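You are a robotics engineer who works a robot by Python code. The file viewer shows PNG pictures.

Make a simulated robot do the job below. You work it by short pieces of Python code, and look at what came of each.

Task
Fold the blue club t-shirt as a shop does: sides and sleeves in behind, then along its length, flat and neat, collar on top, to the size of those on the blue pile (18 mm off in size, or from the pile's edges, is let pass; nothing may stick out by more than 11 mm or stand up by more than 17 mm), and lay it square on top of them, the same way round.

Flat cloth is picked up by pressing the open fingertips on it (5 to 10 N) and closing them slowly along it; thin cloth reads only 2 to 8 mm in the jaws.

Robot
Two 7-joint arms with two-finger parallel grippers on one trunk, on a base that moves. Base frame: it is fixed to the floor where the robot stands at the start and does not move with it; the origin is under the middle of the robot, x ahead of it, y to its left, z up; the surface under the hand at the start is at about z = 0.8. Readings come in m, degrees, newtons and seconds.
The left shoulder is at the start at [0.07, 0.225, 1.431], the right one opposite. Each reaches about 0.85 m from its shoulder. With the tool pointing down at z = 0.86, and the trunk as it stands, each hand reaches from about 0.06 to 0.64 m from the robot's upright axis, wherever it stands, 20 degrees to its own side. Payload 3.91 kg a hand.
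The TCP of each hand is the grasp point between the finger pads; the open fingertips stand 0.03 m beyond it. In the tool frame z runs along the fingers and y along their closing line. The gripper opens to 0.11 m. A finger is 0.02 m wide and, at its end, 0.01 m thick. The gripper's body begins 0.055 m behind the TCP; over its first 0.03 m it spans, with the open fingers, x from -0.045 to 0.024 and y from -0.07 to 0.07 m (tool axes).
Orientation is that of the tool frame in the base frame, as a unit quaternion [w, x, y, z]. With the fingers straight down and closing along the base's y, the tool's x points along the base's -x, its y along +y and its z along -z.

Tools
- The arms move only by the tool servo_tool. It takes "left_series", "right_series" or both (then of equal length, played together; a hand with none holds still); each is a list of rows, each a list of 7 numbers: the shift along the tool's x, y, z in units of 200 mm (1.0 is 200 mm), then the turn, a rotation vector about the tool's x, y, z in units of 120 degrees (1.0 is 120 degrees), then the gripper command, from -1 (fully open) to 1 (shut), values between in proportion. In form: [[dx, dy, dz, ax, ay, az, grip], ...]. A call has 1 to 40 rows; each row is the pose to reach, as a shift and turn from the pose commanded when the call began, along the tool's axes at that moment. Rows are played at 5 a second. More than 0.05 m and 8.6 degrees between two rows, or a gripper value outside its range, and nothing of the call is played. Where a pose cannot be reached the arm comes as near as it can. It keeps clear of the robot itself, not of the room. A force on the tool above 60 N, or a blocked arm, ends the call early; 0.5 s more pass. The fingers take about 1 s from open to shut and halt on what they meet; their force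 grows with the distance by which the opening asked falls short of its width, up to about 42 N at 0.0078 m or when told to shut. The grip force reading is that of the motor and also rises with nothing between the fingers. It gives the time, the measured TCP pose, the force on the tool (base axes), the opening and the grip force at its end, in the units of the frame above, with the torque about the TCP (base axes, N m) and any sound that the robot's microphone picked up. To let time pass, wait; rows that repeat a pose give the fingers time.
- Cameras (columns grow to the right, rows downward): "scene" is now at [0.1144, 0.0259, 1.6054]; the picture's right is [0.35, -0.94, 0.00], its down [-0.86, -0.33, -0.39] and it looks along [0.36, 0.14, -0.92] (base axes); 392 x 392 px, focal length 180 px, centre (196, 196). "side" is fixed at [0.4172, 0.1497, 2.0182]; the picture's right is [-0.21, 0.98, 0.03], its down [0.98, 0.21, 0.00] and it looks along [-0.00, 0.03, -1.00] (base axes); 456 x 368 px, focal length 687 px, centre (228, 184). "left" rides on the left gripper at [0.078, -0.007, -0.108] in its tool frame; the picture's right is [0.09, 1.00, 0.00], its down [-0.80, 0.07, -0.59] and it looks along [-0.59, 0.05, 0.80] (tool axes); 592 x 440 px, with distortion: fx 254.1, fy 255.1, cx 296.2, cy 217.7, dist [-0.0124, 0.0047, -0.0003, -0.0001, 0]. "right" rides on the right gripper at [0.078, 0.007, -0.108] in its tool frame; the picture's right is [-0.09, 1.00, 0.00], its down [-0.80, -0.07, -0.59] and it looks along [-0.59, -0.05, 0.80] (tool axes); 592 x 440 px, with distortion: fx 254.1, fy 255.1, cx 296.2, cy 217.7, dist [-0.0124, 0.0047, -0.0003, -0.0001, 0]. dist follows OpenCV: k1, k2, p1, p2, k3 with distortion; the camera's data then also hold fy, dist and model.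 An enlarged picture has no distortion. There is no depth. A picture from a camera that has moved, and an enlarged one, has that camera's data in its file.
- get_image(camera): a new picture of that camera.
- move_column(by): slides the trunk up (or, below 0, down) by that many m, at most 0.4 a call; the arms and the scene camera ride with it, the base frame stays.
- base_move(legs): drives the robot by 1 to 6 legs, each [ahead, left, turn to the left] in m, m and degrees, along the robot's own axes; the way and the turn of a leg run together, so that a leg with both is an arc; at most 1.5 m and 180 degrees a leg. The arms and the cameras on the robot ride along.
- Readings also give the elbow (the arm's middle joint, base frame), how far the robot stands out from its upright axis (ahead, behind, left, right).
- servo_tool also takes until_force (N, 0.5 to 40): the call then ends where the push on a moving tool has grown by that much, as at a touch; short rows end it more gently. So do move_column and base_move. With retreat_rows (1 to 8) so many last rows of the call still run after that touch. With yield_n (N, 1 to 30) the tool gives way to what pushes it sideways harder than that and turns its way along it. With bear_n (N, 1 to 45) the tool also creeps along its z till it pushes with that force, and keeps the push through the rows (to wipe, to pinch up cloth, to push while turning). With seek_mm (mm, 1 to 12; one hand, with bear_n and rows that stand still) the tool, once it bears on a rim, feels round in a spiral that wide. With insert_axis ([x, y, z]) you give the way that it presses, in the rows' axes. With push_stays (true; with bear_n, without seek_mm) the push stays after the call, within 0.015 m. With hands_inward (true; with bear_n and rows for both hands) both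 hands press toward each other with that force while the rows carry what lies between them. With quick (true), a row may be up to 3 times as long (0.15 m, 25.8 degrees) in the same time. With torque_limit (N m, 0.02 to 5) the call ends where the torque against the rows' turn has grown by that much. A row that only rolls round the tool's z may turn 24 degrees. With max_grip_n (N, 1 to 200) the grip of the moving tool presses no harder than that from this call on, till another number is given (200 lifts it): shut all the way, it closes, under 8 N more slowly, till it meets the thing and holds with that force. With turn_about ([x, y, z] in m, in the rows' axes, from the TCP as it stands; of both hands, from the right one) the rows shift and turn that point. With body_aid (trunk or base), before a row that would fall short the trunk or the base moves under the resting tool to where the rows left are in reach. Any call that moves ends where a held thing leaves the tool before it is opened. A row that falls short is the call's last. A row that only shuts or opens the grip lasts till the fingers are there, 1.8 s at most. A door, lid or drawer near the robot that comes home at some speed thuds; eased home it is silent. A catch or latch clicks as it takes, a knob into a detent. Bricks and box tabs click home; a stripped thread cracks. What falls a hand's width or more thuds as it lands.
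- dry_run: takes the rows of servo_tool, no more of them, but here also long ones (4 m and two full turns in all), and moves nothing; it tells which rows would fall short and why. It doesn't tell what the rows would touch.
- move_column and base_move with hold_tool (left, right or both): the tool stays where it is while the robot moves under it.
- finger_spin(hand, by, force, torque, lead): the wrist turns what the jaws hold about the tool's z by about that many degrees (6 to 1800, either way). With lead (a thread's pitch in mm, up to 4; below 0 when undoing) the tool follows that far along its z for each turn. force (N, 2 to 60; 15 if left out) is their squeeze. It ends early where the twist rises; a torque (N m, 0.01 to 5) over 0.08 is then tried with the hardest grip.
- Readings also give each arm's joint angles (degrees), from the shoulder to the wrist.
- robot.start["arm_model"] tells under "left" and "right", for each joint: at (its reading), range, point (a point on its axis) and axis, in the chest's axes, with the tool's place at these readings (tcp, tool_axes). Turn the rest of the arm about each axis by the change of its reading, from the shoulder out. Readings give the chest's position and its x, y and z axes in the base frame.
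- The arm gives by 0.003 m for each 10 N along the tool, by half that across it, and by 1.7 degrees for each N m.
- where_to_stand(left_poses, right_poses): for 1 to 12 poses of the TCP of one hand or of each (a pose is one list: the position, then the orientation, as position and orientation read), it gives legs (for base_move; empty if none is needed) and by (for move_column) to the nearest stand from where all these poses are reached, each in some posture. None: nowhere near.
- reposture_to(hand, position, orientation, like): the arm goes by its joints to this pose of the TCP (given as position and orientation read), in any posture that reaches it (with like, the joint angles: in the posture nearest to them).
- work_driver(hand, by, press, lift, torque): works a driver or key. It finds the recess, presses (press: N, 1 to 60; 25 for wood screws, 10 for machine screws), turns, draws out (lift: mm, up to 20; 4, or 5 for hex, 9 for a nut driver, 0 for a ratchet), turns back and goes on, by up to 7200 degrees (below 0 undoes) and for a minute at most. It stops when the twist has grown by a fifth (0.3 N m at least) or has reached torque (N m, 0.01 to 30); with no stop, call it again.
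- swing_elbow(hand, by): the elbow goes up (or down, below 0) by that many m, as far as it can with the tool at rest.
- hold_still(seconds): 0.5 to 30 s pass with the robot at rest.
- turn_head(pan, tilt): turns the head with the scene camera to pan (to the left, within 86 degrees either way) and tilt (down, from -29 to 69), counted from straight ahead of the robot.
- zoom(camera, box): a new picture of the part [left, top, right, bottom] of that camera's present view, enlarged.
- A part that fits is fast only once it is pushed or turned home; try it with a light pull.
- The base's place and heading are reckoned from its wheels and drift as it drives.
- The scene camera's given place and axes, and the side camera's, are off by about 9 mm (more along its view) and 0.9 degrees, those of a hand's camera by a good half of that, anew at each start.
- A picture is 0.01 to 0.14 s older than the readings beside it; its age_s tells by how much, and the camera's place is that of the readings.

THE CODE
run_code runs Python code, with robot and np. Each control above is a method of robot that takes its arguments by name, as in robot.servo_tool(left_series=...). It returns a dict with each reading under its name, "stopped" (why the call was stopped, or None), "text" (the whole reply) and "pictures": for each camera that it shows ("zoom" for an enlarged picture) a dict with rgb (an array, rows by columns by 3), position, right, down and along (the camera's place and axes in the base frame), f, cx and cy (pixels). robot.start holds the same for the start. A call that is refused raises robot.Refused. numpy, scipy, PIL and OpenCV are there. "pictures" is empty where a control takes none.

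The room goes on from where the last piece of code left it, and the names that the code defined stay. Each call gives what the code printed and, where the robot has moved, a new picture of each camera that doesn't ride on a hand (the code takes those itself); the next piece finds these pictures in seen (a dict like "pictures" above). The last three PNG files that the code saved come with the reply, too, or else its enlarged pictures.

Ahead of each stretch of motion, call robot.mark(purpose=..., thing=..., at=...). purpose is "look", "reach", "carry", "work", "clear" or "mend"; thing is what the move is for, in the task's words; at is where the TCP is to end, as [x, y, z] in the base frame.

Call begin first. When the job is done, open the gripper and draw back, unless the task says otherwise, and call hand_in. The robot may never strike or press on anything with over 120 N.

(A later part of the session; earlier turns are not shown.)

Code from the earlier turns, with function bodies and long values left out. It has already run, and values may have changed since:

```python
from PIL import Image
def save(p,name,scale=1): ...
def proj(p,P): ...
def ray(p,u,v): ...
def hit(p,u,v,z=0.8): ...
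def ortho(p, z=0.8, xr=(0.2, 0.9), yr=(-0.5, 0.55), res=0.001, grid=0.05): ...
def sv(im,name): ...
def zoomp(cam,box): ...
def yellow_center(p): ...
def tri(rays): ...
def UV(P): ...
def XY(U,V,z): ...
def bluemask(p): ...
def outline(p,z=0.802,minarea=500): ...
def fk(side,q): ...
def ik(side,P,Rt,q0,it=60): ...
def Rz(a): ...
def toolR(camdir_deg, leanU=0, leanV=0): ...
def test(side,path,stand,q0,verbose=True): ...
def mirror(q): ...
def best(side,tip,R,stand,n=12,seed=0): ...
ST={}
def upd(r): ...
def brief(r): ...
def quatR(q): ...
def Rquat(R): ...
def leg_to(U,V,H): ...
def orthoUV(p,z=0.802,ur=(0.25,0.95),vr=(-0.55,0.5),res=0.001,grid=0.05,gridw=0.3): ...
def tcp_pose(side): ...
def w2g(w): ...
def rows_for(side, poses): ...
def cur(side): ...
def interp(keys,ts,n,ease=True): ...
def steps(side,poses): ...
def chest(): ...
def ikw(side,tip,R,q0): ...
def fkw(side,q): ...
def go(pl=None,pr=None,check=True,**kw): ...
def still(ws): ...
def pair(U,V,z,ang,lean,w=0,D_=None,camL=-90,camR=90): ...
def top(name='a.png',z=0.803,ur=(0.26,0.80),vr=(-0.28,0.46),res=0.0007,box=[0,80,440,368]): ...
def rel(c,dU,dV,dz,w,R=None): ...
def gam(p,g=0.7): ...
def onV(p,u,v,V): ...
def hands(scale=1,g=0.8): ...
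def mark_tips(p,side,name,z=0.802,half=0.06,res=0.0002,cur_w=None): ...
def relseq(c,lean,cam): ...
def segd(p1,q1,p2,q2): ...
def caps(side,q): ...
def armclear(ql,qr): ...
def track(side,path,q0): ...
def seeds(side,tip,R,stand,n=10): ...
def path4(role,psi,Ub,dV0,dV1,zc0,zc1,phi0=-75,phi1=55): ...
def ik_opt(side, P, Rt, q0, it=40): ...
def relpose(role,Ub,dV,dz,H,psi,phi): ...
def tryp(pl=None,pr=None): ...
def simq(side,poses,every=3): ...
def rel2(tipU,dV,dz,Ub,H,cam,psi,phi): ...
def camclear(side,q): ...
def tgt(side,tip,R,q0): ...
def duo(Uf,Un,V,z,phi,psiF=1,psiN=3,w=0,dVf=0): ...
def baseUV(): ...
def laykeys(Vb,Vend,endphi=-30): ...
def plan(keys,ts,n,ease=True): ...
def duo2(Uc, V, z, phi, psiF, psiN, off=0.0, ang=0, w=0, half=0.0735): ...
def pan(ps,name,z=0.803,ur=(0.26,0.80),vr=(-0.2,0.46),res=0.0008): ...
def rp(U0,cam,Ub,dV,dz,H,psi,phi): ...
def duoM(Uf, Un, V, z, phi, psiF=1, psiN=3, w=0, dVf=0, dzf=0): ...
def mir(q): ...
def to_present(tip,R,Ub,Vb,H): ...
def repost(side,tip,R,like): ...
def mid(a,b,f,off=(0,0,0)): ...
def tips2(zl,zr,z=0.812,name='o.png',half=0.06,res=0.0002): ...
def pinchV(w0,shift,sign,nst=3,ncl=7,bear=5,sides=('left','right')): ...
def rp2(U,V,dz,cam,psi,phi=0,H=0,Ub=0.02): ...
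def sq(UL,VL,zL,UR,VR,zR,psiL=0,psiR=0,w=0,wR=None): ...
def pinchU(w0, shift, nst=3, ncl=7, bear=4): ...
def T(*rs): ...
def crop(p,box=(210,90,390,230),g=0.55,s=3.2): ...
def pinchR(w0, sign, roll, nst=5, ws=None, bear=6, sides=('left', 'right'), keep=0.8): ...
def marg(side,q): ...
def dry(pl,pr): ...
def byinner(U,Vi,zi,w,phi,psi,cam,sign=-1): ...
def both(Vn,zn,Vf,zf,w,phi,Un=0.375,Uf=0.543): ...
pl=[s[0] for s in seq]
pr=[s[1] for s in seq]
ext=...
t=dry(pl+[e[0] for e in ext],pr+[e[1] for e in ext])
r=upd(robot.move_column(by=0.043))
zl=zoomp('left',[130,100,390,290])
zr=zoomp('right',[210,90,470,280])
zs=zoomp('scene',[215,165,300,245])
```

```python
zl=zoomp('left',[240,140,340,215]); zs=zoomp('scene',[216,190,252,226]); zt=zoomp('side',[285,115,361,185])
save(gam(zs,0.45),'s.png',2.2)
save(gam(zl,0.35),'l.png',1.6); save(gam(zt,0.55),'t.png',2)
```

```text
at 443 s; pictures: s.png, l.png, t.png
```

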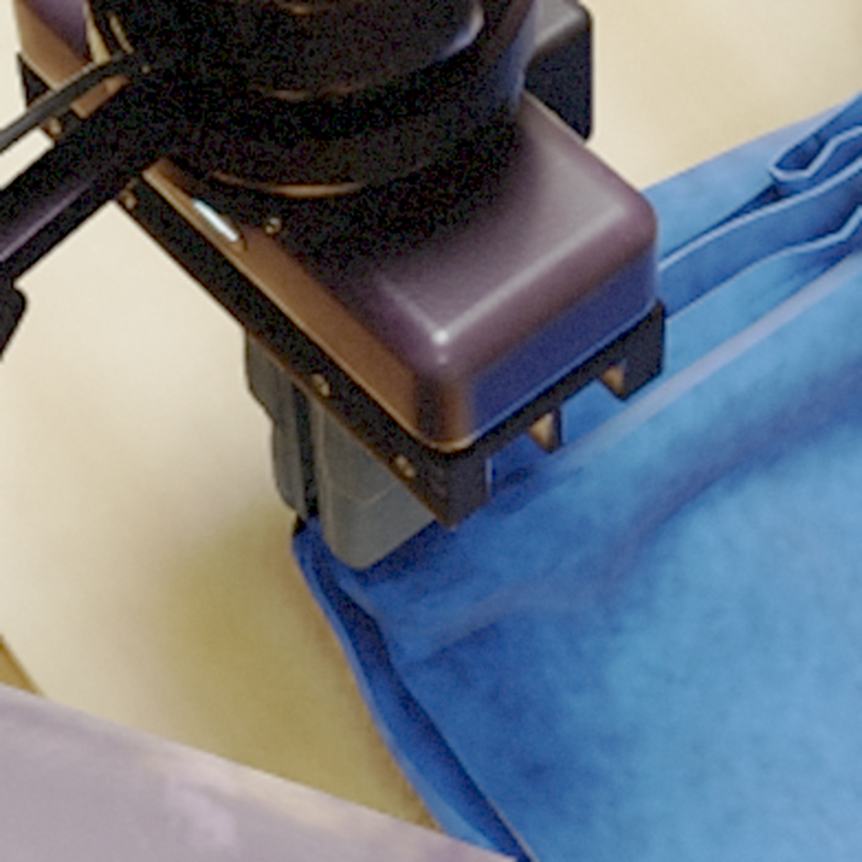

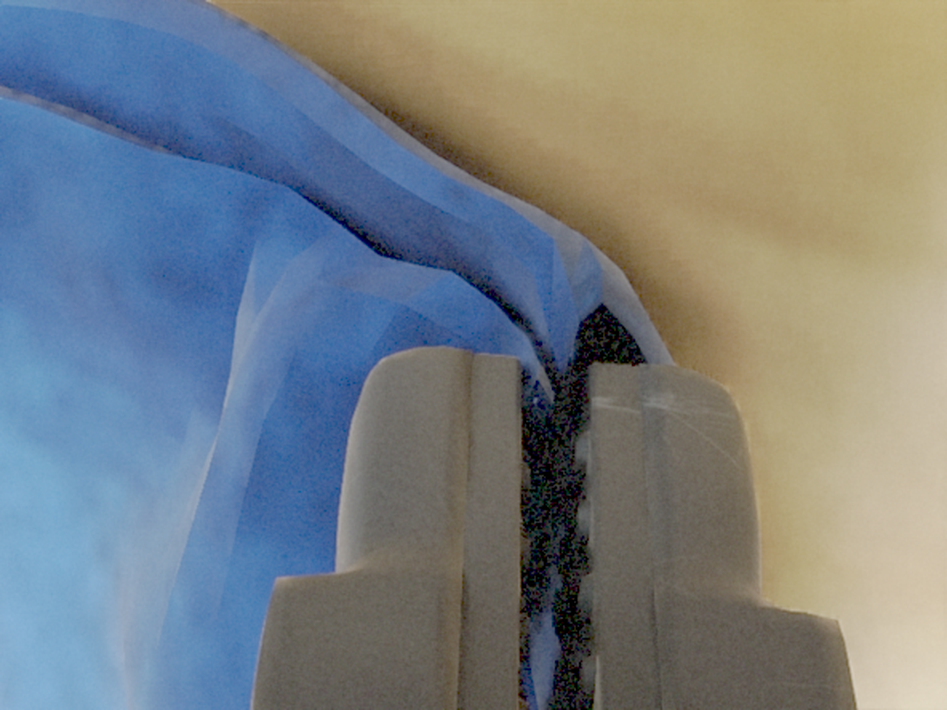

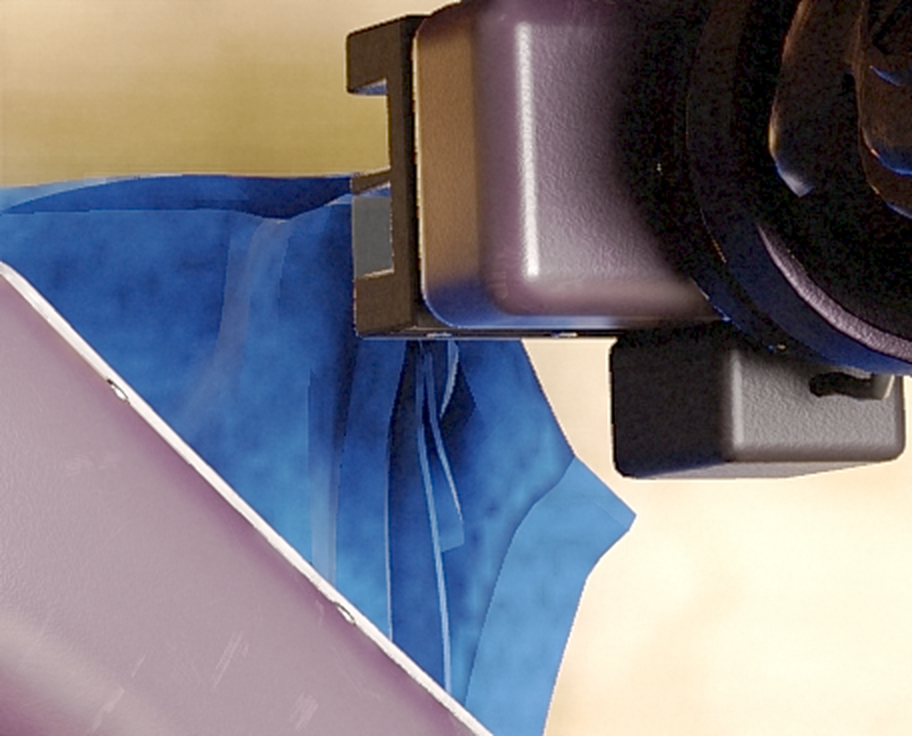

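```python
Ub,Vb=baseUV(); print(Ub,Vb)
Uf,Un=0.5431,0.3756
Kup=[duoM(Uf,Un,0.236,0.90,-5,1,3,dVf=-0.005),duoM(Uf,Un,0.275,0.98,14,3,5,dVf=-0.003),duoM(Uf,Un,0.365,1.048,29,5,8,dVf=-0.001)]
d=-0.024
Kdn=[duoM(Uf+d,Un+d,Vb+0.325,1.04,29,5,8),duoM(Uf+d,Un+d,Vb+0.25,0.965,28,3,6),duoM(Uf+d,Un+d,Vb+0.165,0.88,27,2,4),duoM(Uf+d,Un+d,Vb+0.12,0.875,22,2,4)]
pl,pr=plan(Kup+Kdn,[0,1,2.3,3.7,4.2,5.4,6.8,7.4],40,ease=False)
ok=tryp(pl,pr); ql=simq('left',pl,5); qr=simq('right',pr,5); print([round(armclear(a,b),3) for a,b in zip(ql,qr)][::4],[round(camclear('left',a),3) for a in ql][::4])
print([np.round(UV(fkw('right',q)[2][3]),2).tolist() for q in qr][::4])
```

```text
0.021089389186580283 0.03987590329681512
L steps [0.02  2.719]
R steps [0.02  2.719]
every row is in reach
l 5 [  6.  -5. -25.  79. -41. -83.  33.] 0.0
l 10 [  9.  -0. -35.  90. -38. -94.  40.] 0.0
l 15 [  13.    4.  -38.   97.  -39. -103.   41.] 0.0
l 20 [  17.   10.  -39.  102.  -41. -107.   41.] 0.0
l 25 [  14.   13.  -43.  103.  -41. -105.   46.] 0.0
l 30 [  19.   10.  -59.   91.  -38. -101.   58.] 0.0
l 35 [ 24.   3. -71.  76. -33. -93.  65.] 0.0
l 40 [ 22.  -4. -73.  70. -30. -90.  67.] 0.0002
r 5 [ 33.   2. -19.  49. -52. -81. -80.] 0.0
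r 10 [ 26.   1.  -7.  67. -63. -81. -77.] 0.0
r 15 [ 26.  -3.  -3.  73. -65. -78. -76.] 0.0
r 20 [ 28.  -4.  -7.  74. -58. -69. -77.] 0.0
r 25 [ 23.  -2. -10.  78. -57. -67. -77.] 0.0
r 30 [ 14.   5.  -8.  80. -56. -59. -81.] 0.0
r 35 [  9.  11.  -8.  77. -51. -50. -88.] 0.0
r 40 [  4.  15.  -5.  80. -55. -51. -87.] 0.0001
[np.float64(0.071), np.float64(0.072), np.float64(0.072), np.float64(0.072), np.float64(0.073), np.float64(0.074), np.float64(0.074), np.float64(0.074), np.float64(0.073), np.float64(0.072)] [np.float64(0.039), np.float64(0.033), np.float64(0.027), np.float64(0.017), np.float64(0.007), np.float64(0.006), np.float64(0.013), np.float64(0.029), np.float64(0.042), np.float64(0.048)]
[[0.37, 0.03, 1.24], [0.36, -0.02, 1.2], [0.33, -0.03, 1.18], [0.32, -0.02, 1.18], [0.33, -0.0, 1.19], [0.32, -0.01, 1.19], [0.31, -0.03, 1.17], [0.3, -0.07, 1.16], [0.29, -0.11, 1.15], [0.29, -0.14, 1.15]]
at 443 s; pictures: scene, side
```

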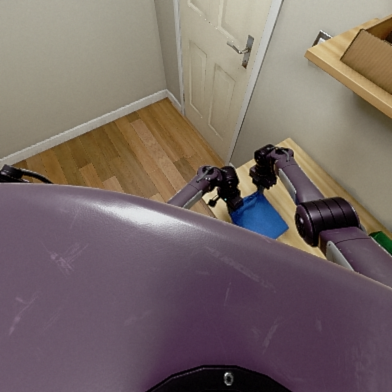

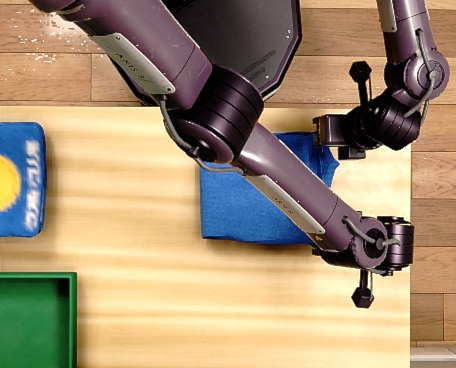

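```python
pl,pr=plan(Kup,[0,1,2.3,3.9],24)
if tryp(pl,pr):
    r=go(pl,pr)
    Lp,Rp=hands(1.5,0.6)
    zs=zoomp('scene',[150,110,310,260]); save(gam(zs,0.55),'s.png',2.3)
```

```text
L steps [0.013 2.655]
R steps [0.013 2.655]
every row is in reach
t 449.0 stopped None
l tipUV [0.375  0.3641 1.0484] F [0.1, -4.5, 0.1] w 0.0027 gf 41.9 q [17.2, 10.2, -40.4, 102.8, -39.1, -107.5, 40.7]
r tipUV [0.5441 0.3626 1.0495] F [0.4, -0.9, -0.4] w 0.0048 gf 42.2 q [27.3, -4.7, -5.2, 75.5, -58.8, -70.3, -77.9]
base [0.0123, 0.0434, 45.6] chest [0.0159, 0.0468, 1.4431]
at 449 s; pictures: scene, side, l.png, r.png, s.png
```

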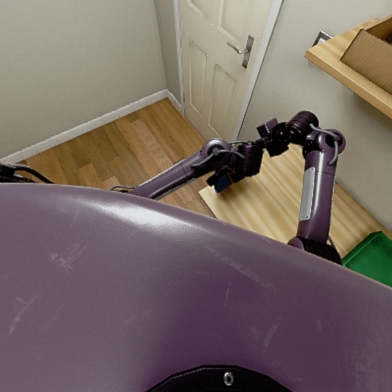

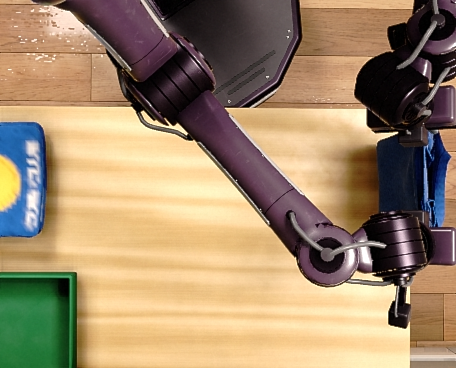

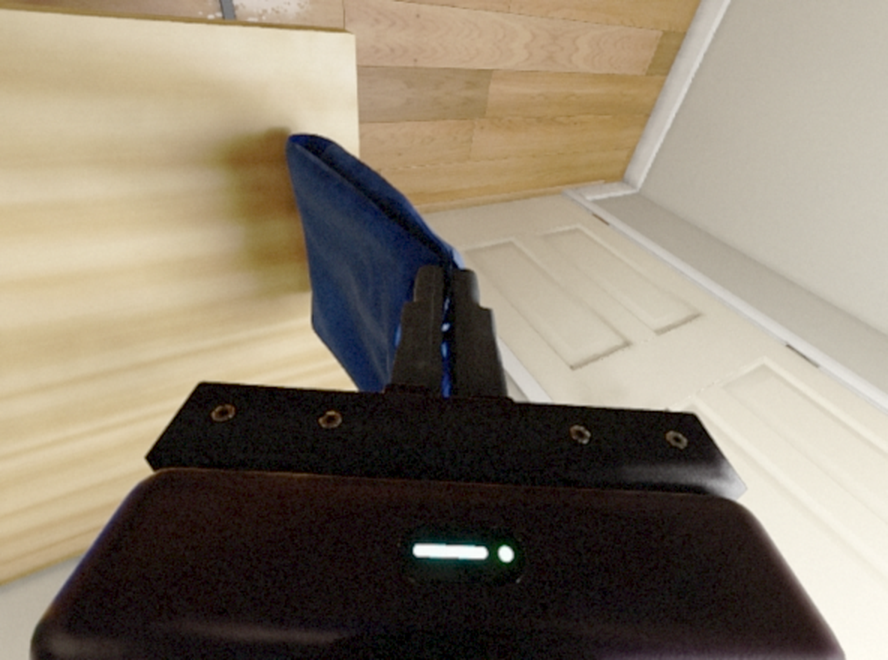

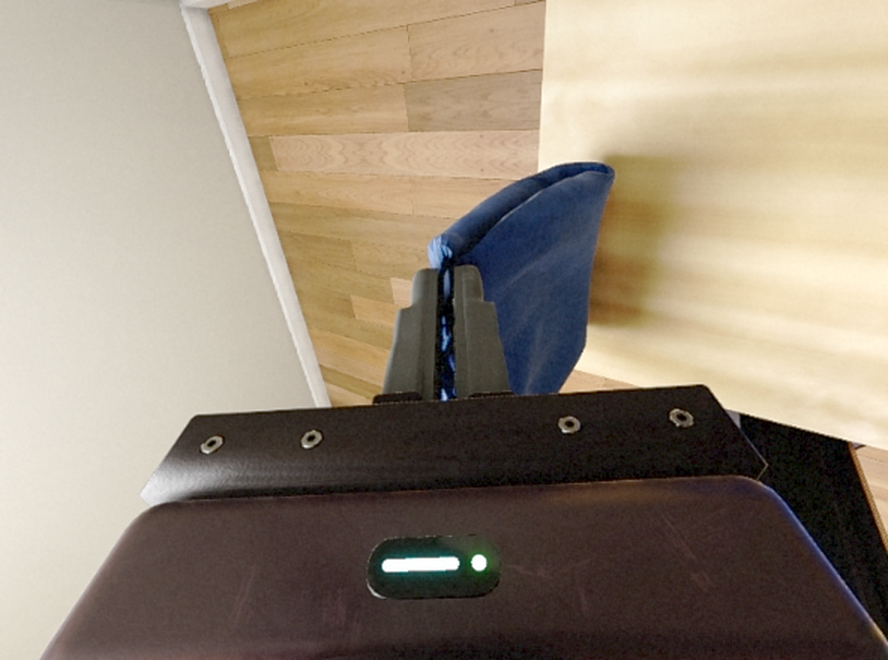

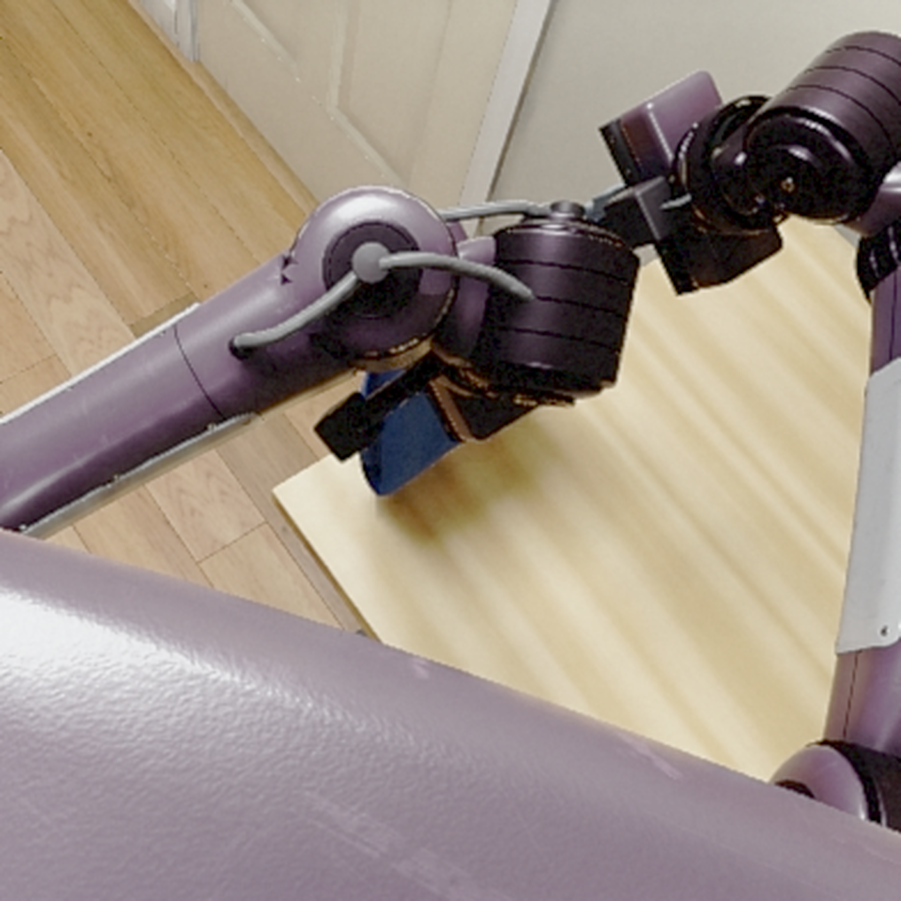

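```python
r=upd(robot.base_move(legs=[leg_to(0.003,-0.50,ST['robot x, y, heading'][2])])); brief(r); Ub,Vb=baseUV(); print(Ub,Vb)
Lp,Rp=hands(1.5,0.6)
zt=zoomp('side',[0,100,150,260]); save(gam(zt,0.6),'t.png',2.2)
```

```text
t 453.0 stopped None
l tipUV [ 0.359  -0.1866  1.0486] F [-1.3, -2.9, -1.2] w 0.0027 gf 42.2 q [17.1, 10.2, -40.5, 102.9, -39.1, -107.6, 40.7]
r tipUV [ 0.528  -0.1883  1.0492] F [0.3, -0.5, 0.4] w 0.0048 gf 41.8 q [27.2, -4.7, -5.2, 75.6, -58.8, -70.3, -77.9]
base [0.1118, -0.5002, 45.6] chest [0.1159, -0.4955, 1.4431]
0.0049122192304926916 -0.5125184387924318
at 456 s; pictures: scene, side, l.png, r.png, t.png
```

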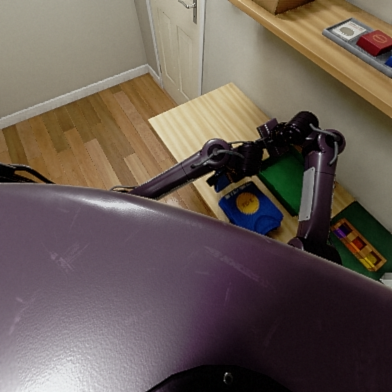

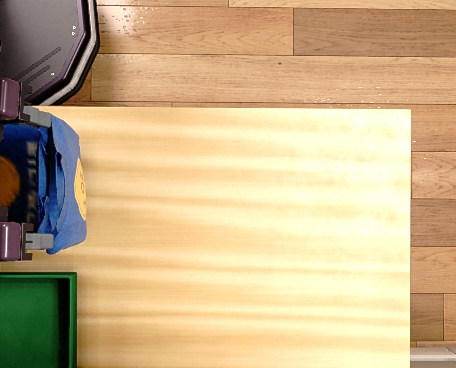

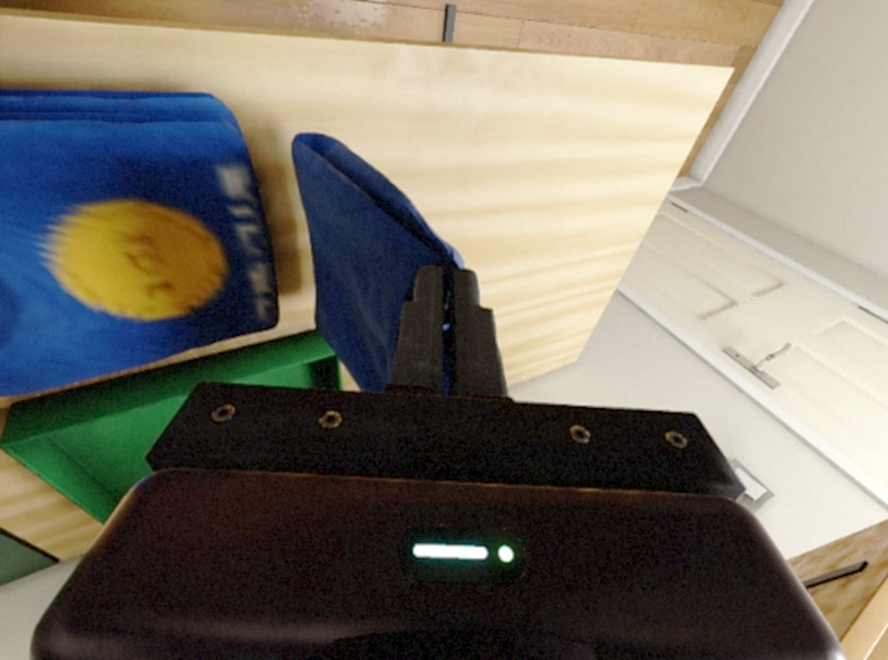

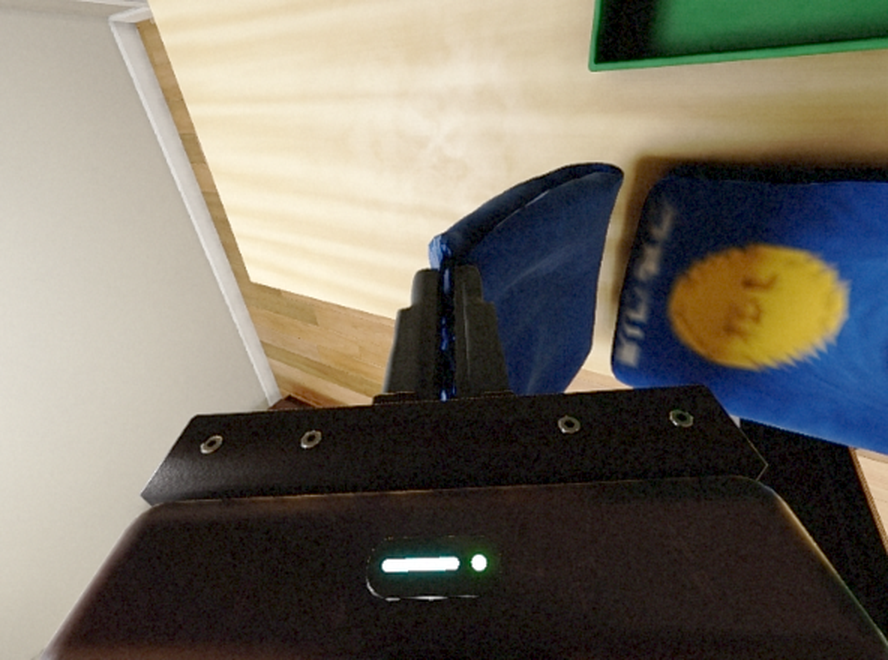

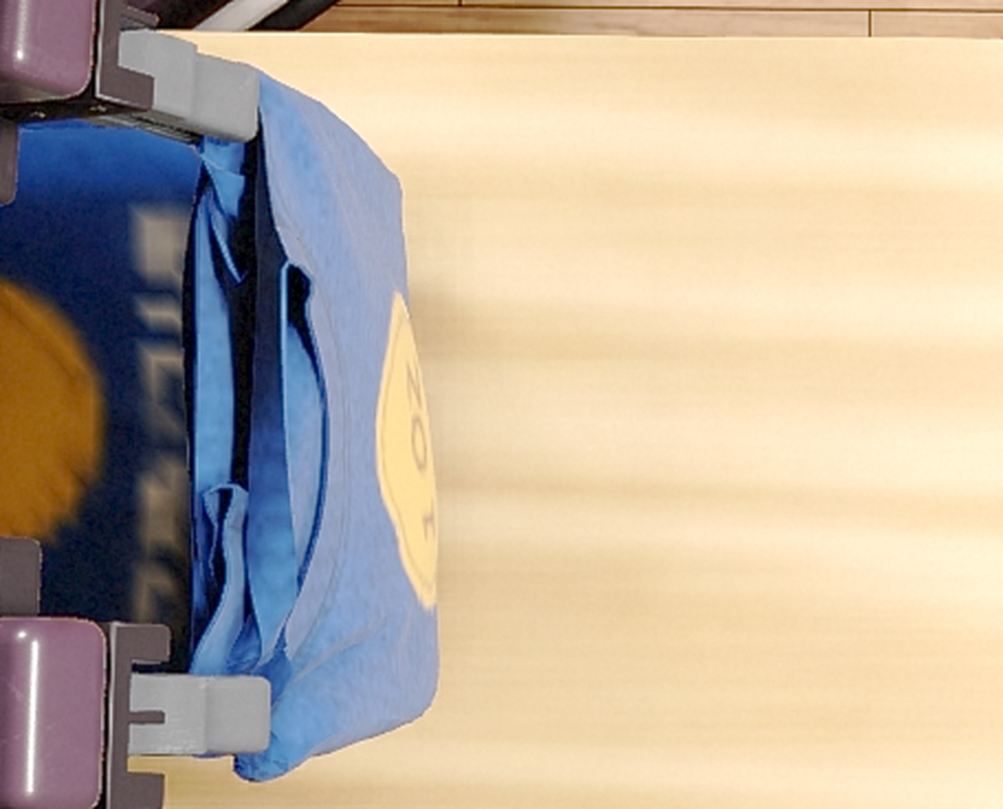

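```python
PZL=zoomp('left',[0,30,260,290]); PZR=zoomp('right',[360,70,592,320]); PZS=zoomp('scene',[205,165,295,250])
ims=[np.asarray(orthoUV(gam(p,0.55),z=0.852,ur=(0.30,0.58),vr=(-0.52,-0.16),res=0.0006,grid=0.02)) for p in (PZL,PZR)]
Image.fromarray(np.hstack(ims).astype(np.uint8)).save('o.png')
sv(orthoUV(gam(PZS,0.55),z=0.852,ur=(0.30,0.58),vr=(-0.52,-0.16),res=0.0005,grid=0.02),'s.png')
s=1.5
print('bottom near',end=' ');T(ray(Lp,300/s,134/s),ray(Rp,590/s,348/s))
print('bottom far',end=' ');T(ray(Lp,316/s,328/s),ray(Rp,617/s,166/s))
print('table edge',UV(hit(Lp,100/s,25/s,0.8)),UV(hit(Lp,600/s,58/s,0.8)),'tray',UV(hit(Rp,592/s,65/s,0.85)),UV(hit(Rp,880/s,44/s,0.85)))
print(UV(np.array(Lp['position'])),UV(np.array(Rp['position'])))
```

```text
bottom near [ 0.3678 -0.2088  0.8461] [0.011 0.011]
bottom far [ 0.5395 -0.2205  0.8695] [0.0044 0.0044]
table edge [ 0.3136 -0.2965  0.8   ] [0.3278 0.1374 0.8   ] tray [ 0.6004 -0.198   0.85  ] [ 0.5946 -0.3407  0.85  ]
[ 0.2641 -0.2537  1.1554] [ 0.5935 -0.2644  1.1721]
at 456 s; pictures: o.png, s.png
```

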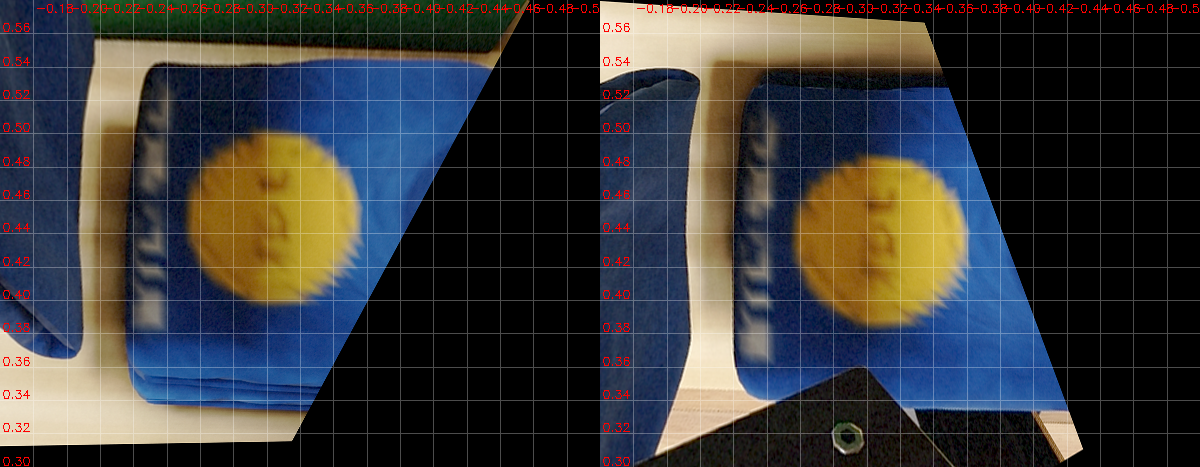

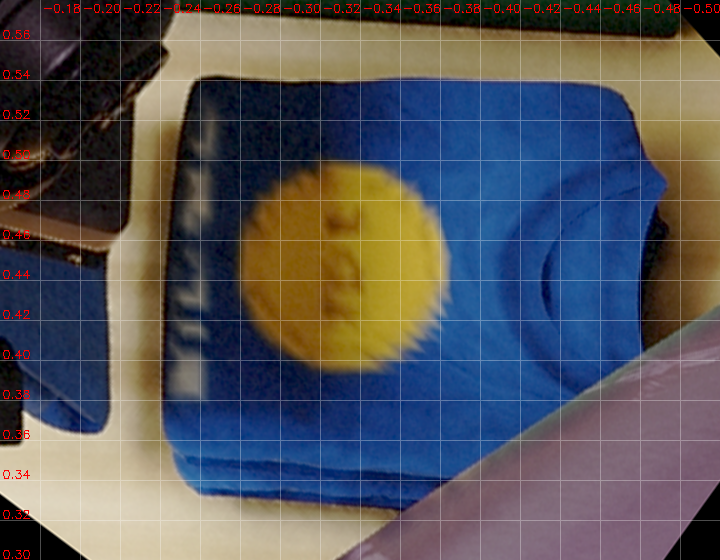

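```python
for nm,uv,z in [('bottom near',(400,178),0.84),('bottom far',(437,700),0.84),('top near edge',(255,64),1.045),('top far bulge',(255,780),1.05),('near finger',(250,105),1.052),('far finger',(268,714),1.053),('collar near',(292,265),1.07),('collar far',(285,650),1.07),('print a',(400,293),0.95),('print b',(428,608),0.95),('pile print edge',(104,410),0.86),('pile text a',(160,208),0.858),('pile text b',(160,620),0.858)]:
    print(nm,np.round(UV(hit(zt,uv[0]/2.2,uv[1]/2.2,z)),4))
print(UV(np.array(zt['position'])))
zl=zoomp('left',[170,70,330,270]); zr=zoomp('right',[270,90,440,280])
save(gam(zl,0.4),'l.png',1.7); save(gam(zr,0.4),'r.png',1.7)
```

```text
bottom near [ 0.3601 -0.1566  0.84  ]
bottom far [ 0.536  -0.1441  0.84  ]
top near edge [ 0.3423 -0.1591  1.045 ]
top far bulge [ 0.5408 -0.1578  1.05  ]
near finger [ 0.3544 -0.1589  1.052 ]
far finger [ 0.5223 -0.1536  1.053 ]
collar near [ 0.3992 -0.1435  1.07  ]
collar far [ 0.5035 -0.1453  1.07  ]
print a [ 0.4026 -0.1364  0.95  ]
print b [ 0.4988 -0.1279  0.95  ]
pile print edge [ 0.4384 -0.25    0.86  ]
pile text a [ 0.3715 -0.2322  0.858 ]
pile text b [ 0.5079 -0.2321  0.858 ]
[0.4392 0.0592 2.0182]
at 456 s; pictures: l.png, r.png
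```

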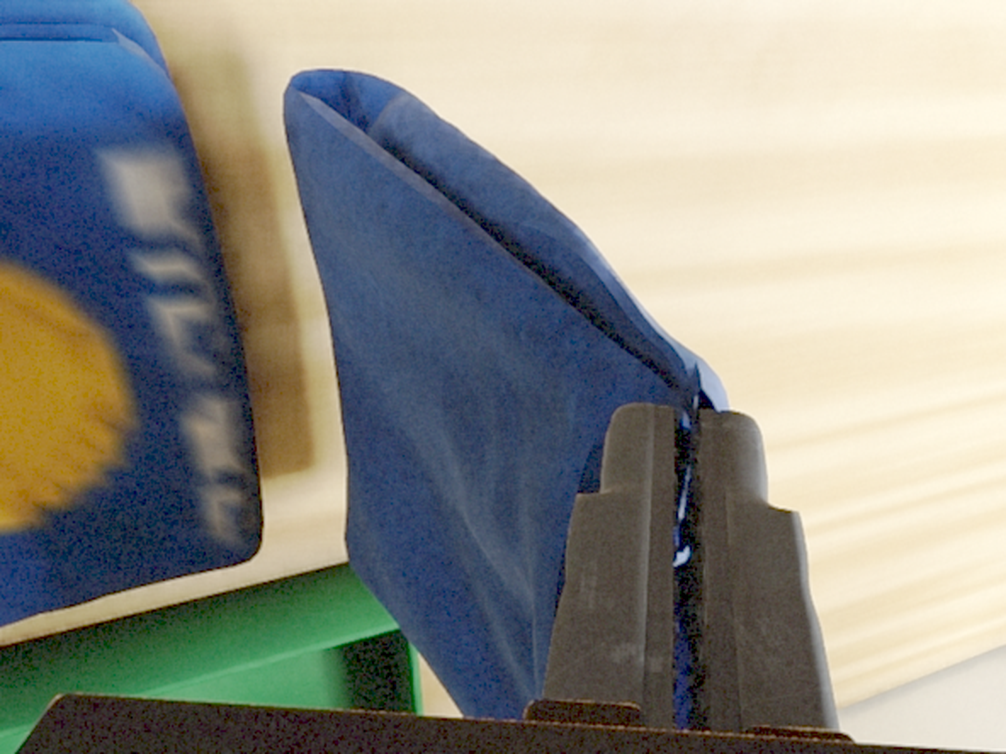

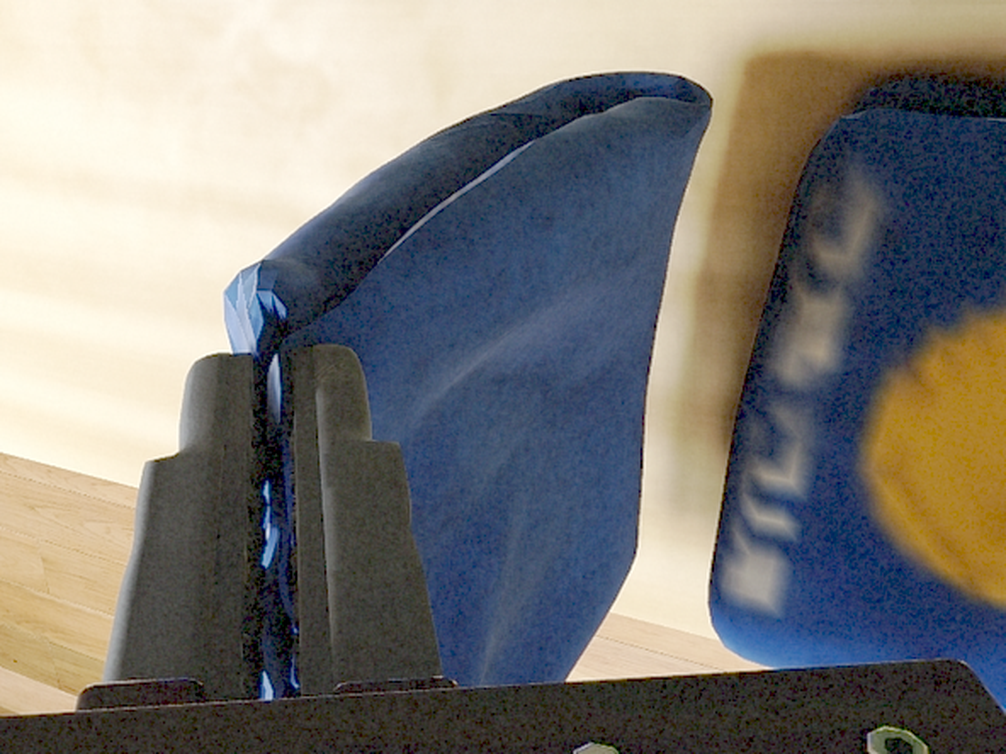

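```python
h=ST['robot x, y, heading'][2]
l1=leg_to(Ub-0.012,Vb-0.028,h)
d=Rz(-h)@XY(0,-0.064,0); l2=[float(d[0]),float(d[1]),0.0]
r=upd(robot.base_move(legs=[l1,l2])); brief(r); Ub,Vb=baseUV(); print(Ub,Vb)
Lp,Rp=hands(1.5,0.55)
zt=zoomp('side',[0,100,150,260]); save(gam(zt,0.6),'t.png',2.2)
```

```text
t 457.6 stopped None
l tipUV [ 0.3466 -0.2841  1.0495] F [-2.6, -1.0, -0.2] w 0.0027 gf 41.7 q [17.1, 10.2, -40.6, 102.9, -39.0, -107.6, 40.8]
r tipUV [ 0.5154 -0.2859  1.0501] F [0.4, -1.2, 0.4] w 0.0048 gf 42.5 q [27.0, -4.7, -5.1, 75.8, -58.9, -70.2, -77.9]
base [0.121, -0.593, 45.8] chest [0.124, -0.5936, 1.4431]
-0.005463906640659189 -0.6051943041075504
at 459 s; pictures: scene, side, l.png, r.png, t.png
```

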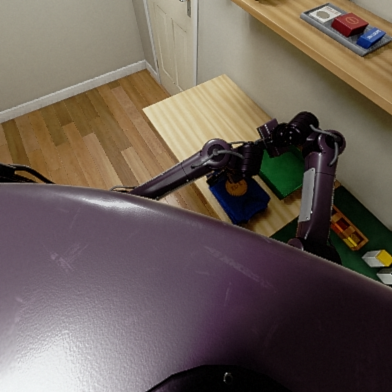

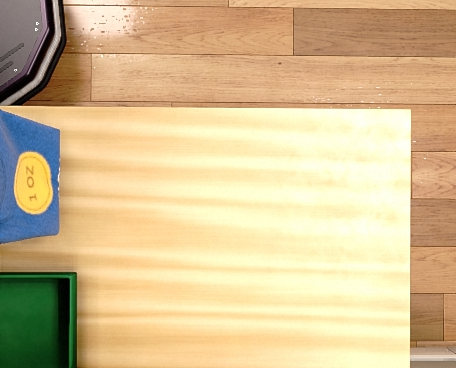

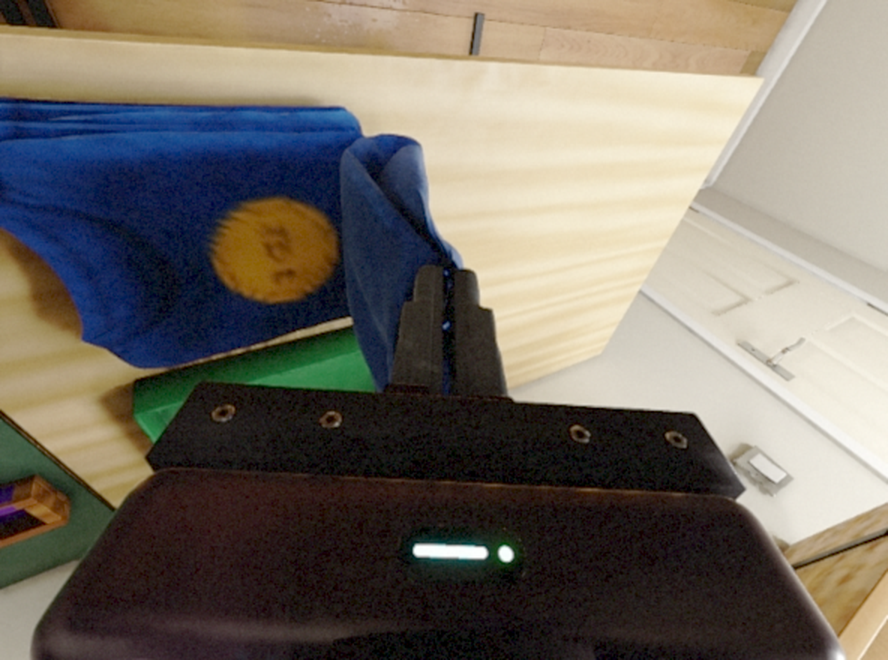

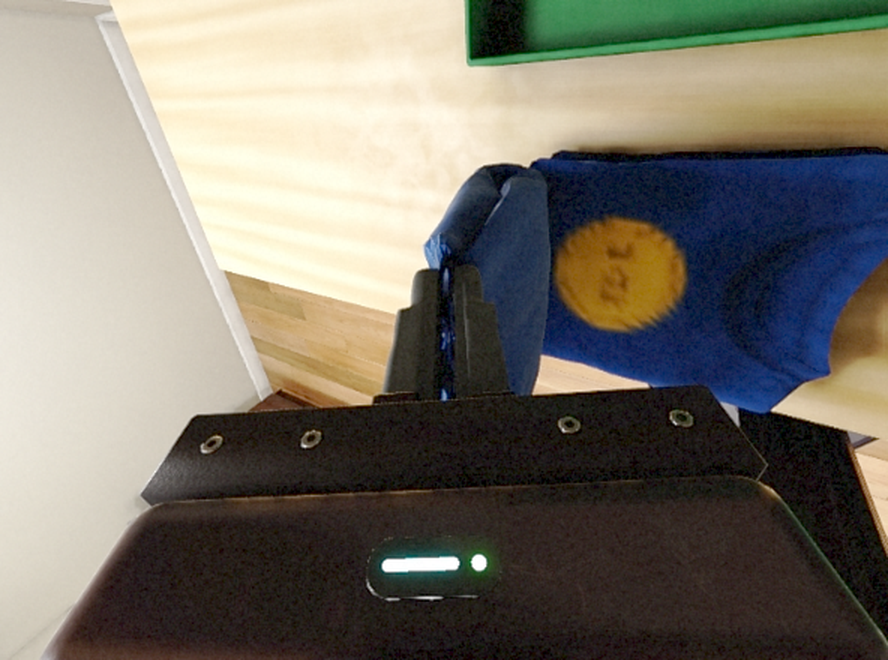

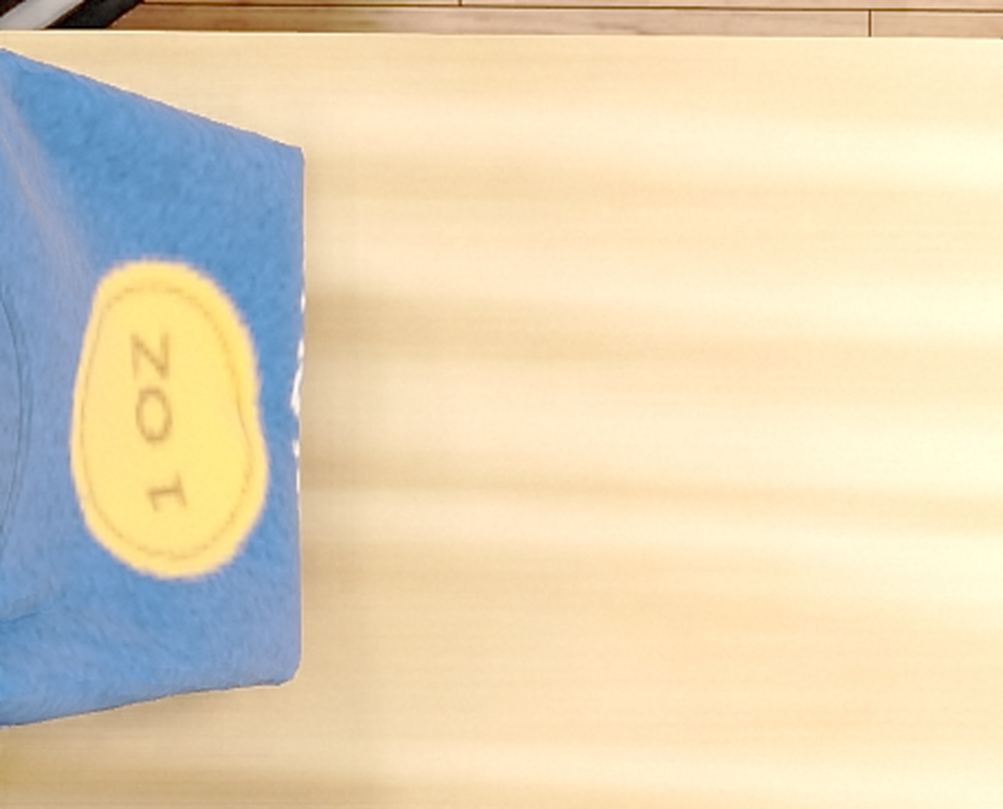

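```python
for nm,uv,z in [('bottom near',(303,147),0.855),('bottom far',(295,683),0.855)]: print(nm,np.round(UV(hit(zt,uv[0]/2.2,uv[1]/2.2,z)),4))
K=[duoM(0.5165,0.3477,-0.325,1.005,29,4,7,dVf=-0.003),duoM(0.518,0.349,-0.378,0.948,28,3,6,dVf=-0.004),duoM(0.520,0.351,-0.432,0.895,27,2,4,dVf=-0.006)]
pl,pr=plan(K,[0,1,2.2,3.4],22)
if tryp(pl,pr):
    r=go(pl,pr)
    Lp,Rp=hands(1.5,0.55)
    zt=zoomp('side',[0,100,150,260]); sv(orthoUV(gam(zt,0.7),z=0.868,ur=(0.30,0.58),vr=(-0.30,-0.16),res=0.0004,grid=0.02),'t.png')
```

```text
bottom near [ 0.3509 -0.1859  0.855 ]
bottom far [ 0.529  -0.1884  0.855 ]
L steps [0.011 0.32 ]
R steps [0.011 0.203]
every row is in reach
t 463.5 stopped None
l tipUV [ 0.352  -0.4301  0.8946] F [-0.3, 0.2, -1.1] w 0.0027 gf 41.1 q [25.3, -1.9, -70.8, 70.3, -27.7, -92.9, 59.9]
r tipUV [ 0.5208 -0.4355  0.8938] F [0.4, -0.2, 0.2] w 0.0048 gf 42.2 q [10.8, 11.6, -3.4, 73.6, -54.9, -49.7, -90.0]
base [0.1209, -0.5928, 45.8] chest [0.1245, -0.5907, 1.4425]
at 466 s; pictures: scene, side, l.png, r.png, t.png
```

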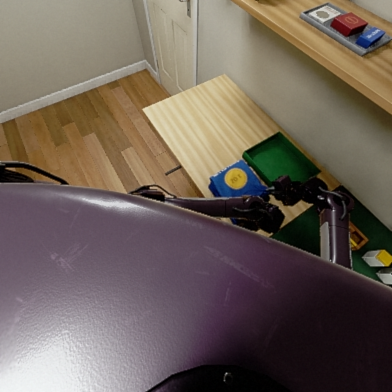

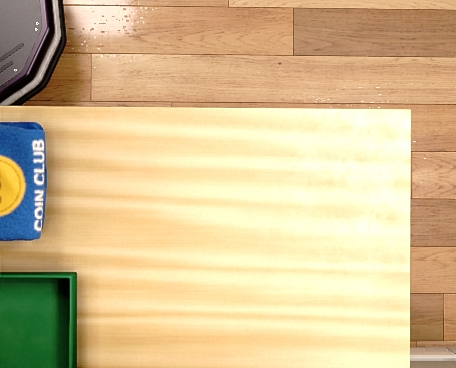

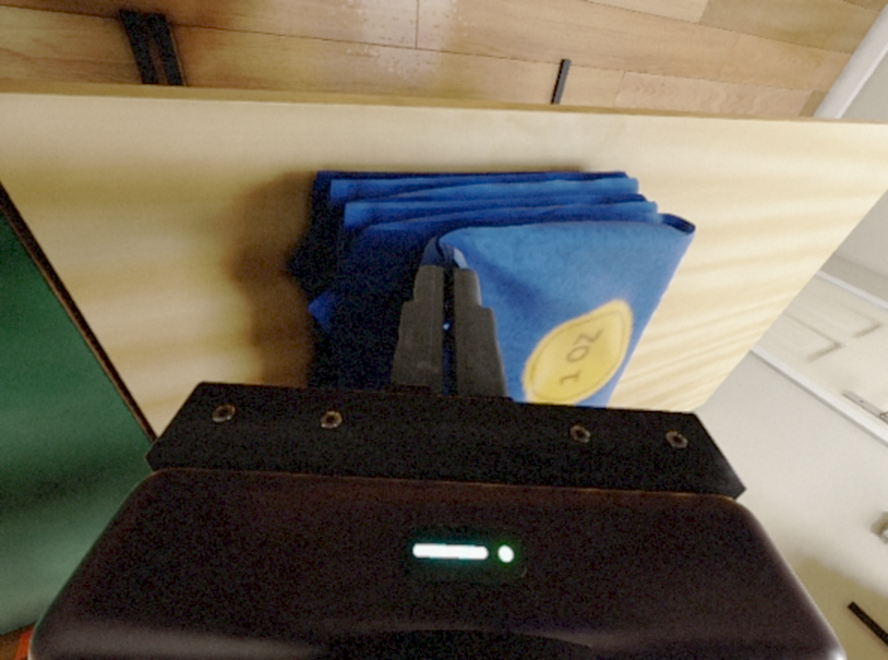

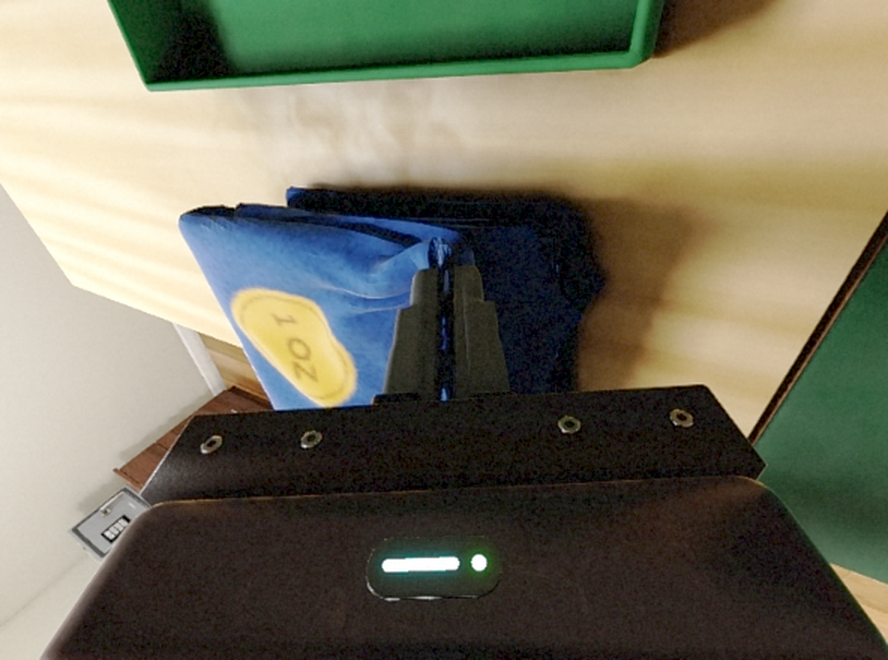

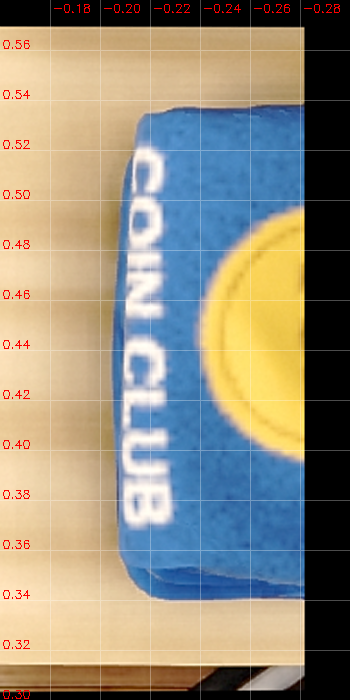

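```python
zl=zoomp('left',[180,90,480,290]); zr=zoomp('right',[100,100,420,290]); zs=zoomp('scene',[200,150,290,225])
save(gam(zl,0.4),'l.png',1.8); save(gam(zr,0.35),'r.png',1.8); save(gam(zs,0.55),'s.png',2.4)
s=1.5
for nm,p,uv,z in [('pile3 near sh',Lp,(362,224),0.85),('pile2 near sh',Lp,(346,204),0.835),('pile top near fold',Lp,(655,203),0.85),('my near fold',Lp,(692,228),0.868),('my far fold',Rp,(181,215),0.868),('pile far fold',Rp,(238,205),0.85)]:
    print(nm,np.round(UV(hit(p,uv[0]/s,uv[1]/s,z)),4))
```

```text
pile3 near sh [ 0.3462 -0.4509  0.85  ]
pile2 near sh [ 0.3425 -0.4539  0.835 ]
pile top near fold [ 0.3586 -0.2438  0.85  ]
my near fold [ 0.3724 -0.2172  0.868 ]
my far fold [ 0.5222 -0.212   0.868 ]
pile far fold [ 0.5261 -0.2529  0.85  ]
at 470 s; pictures: l.png, r.png, s.png
```

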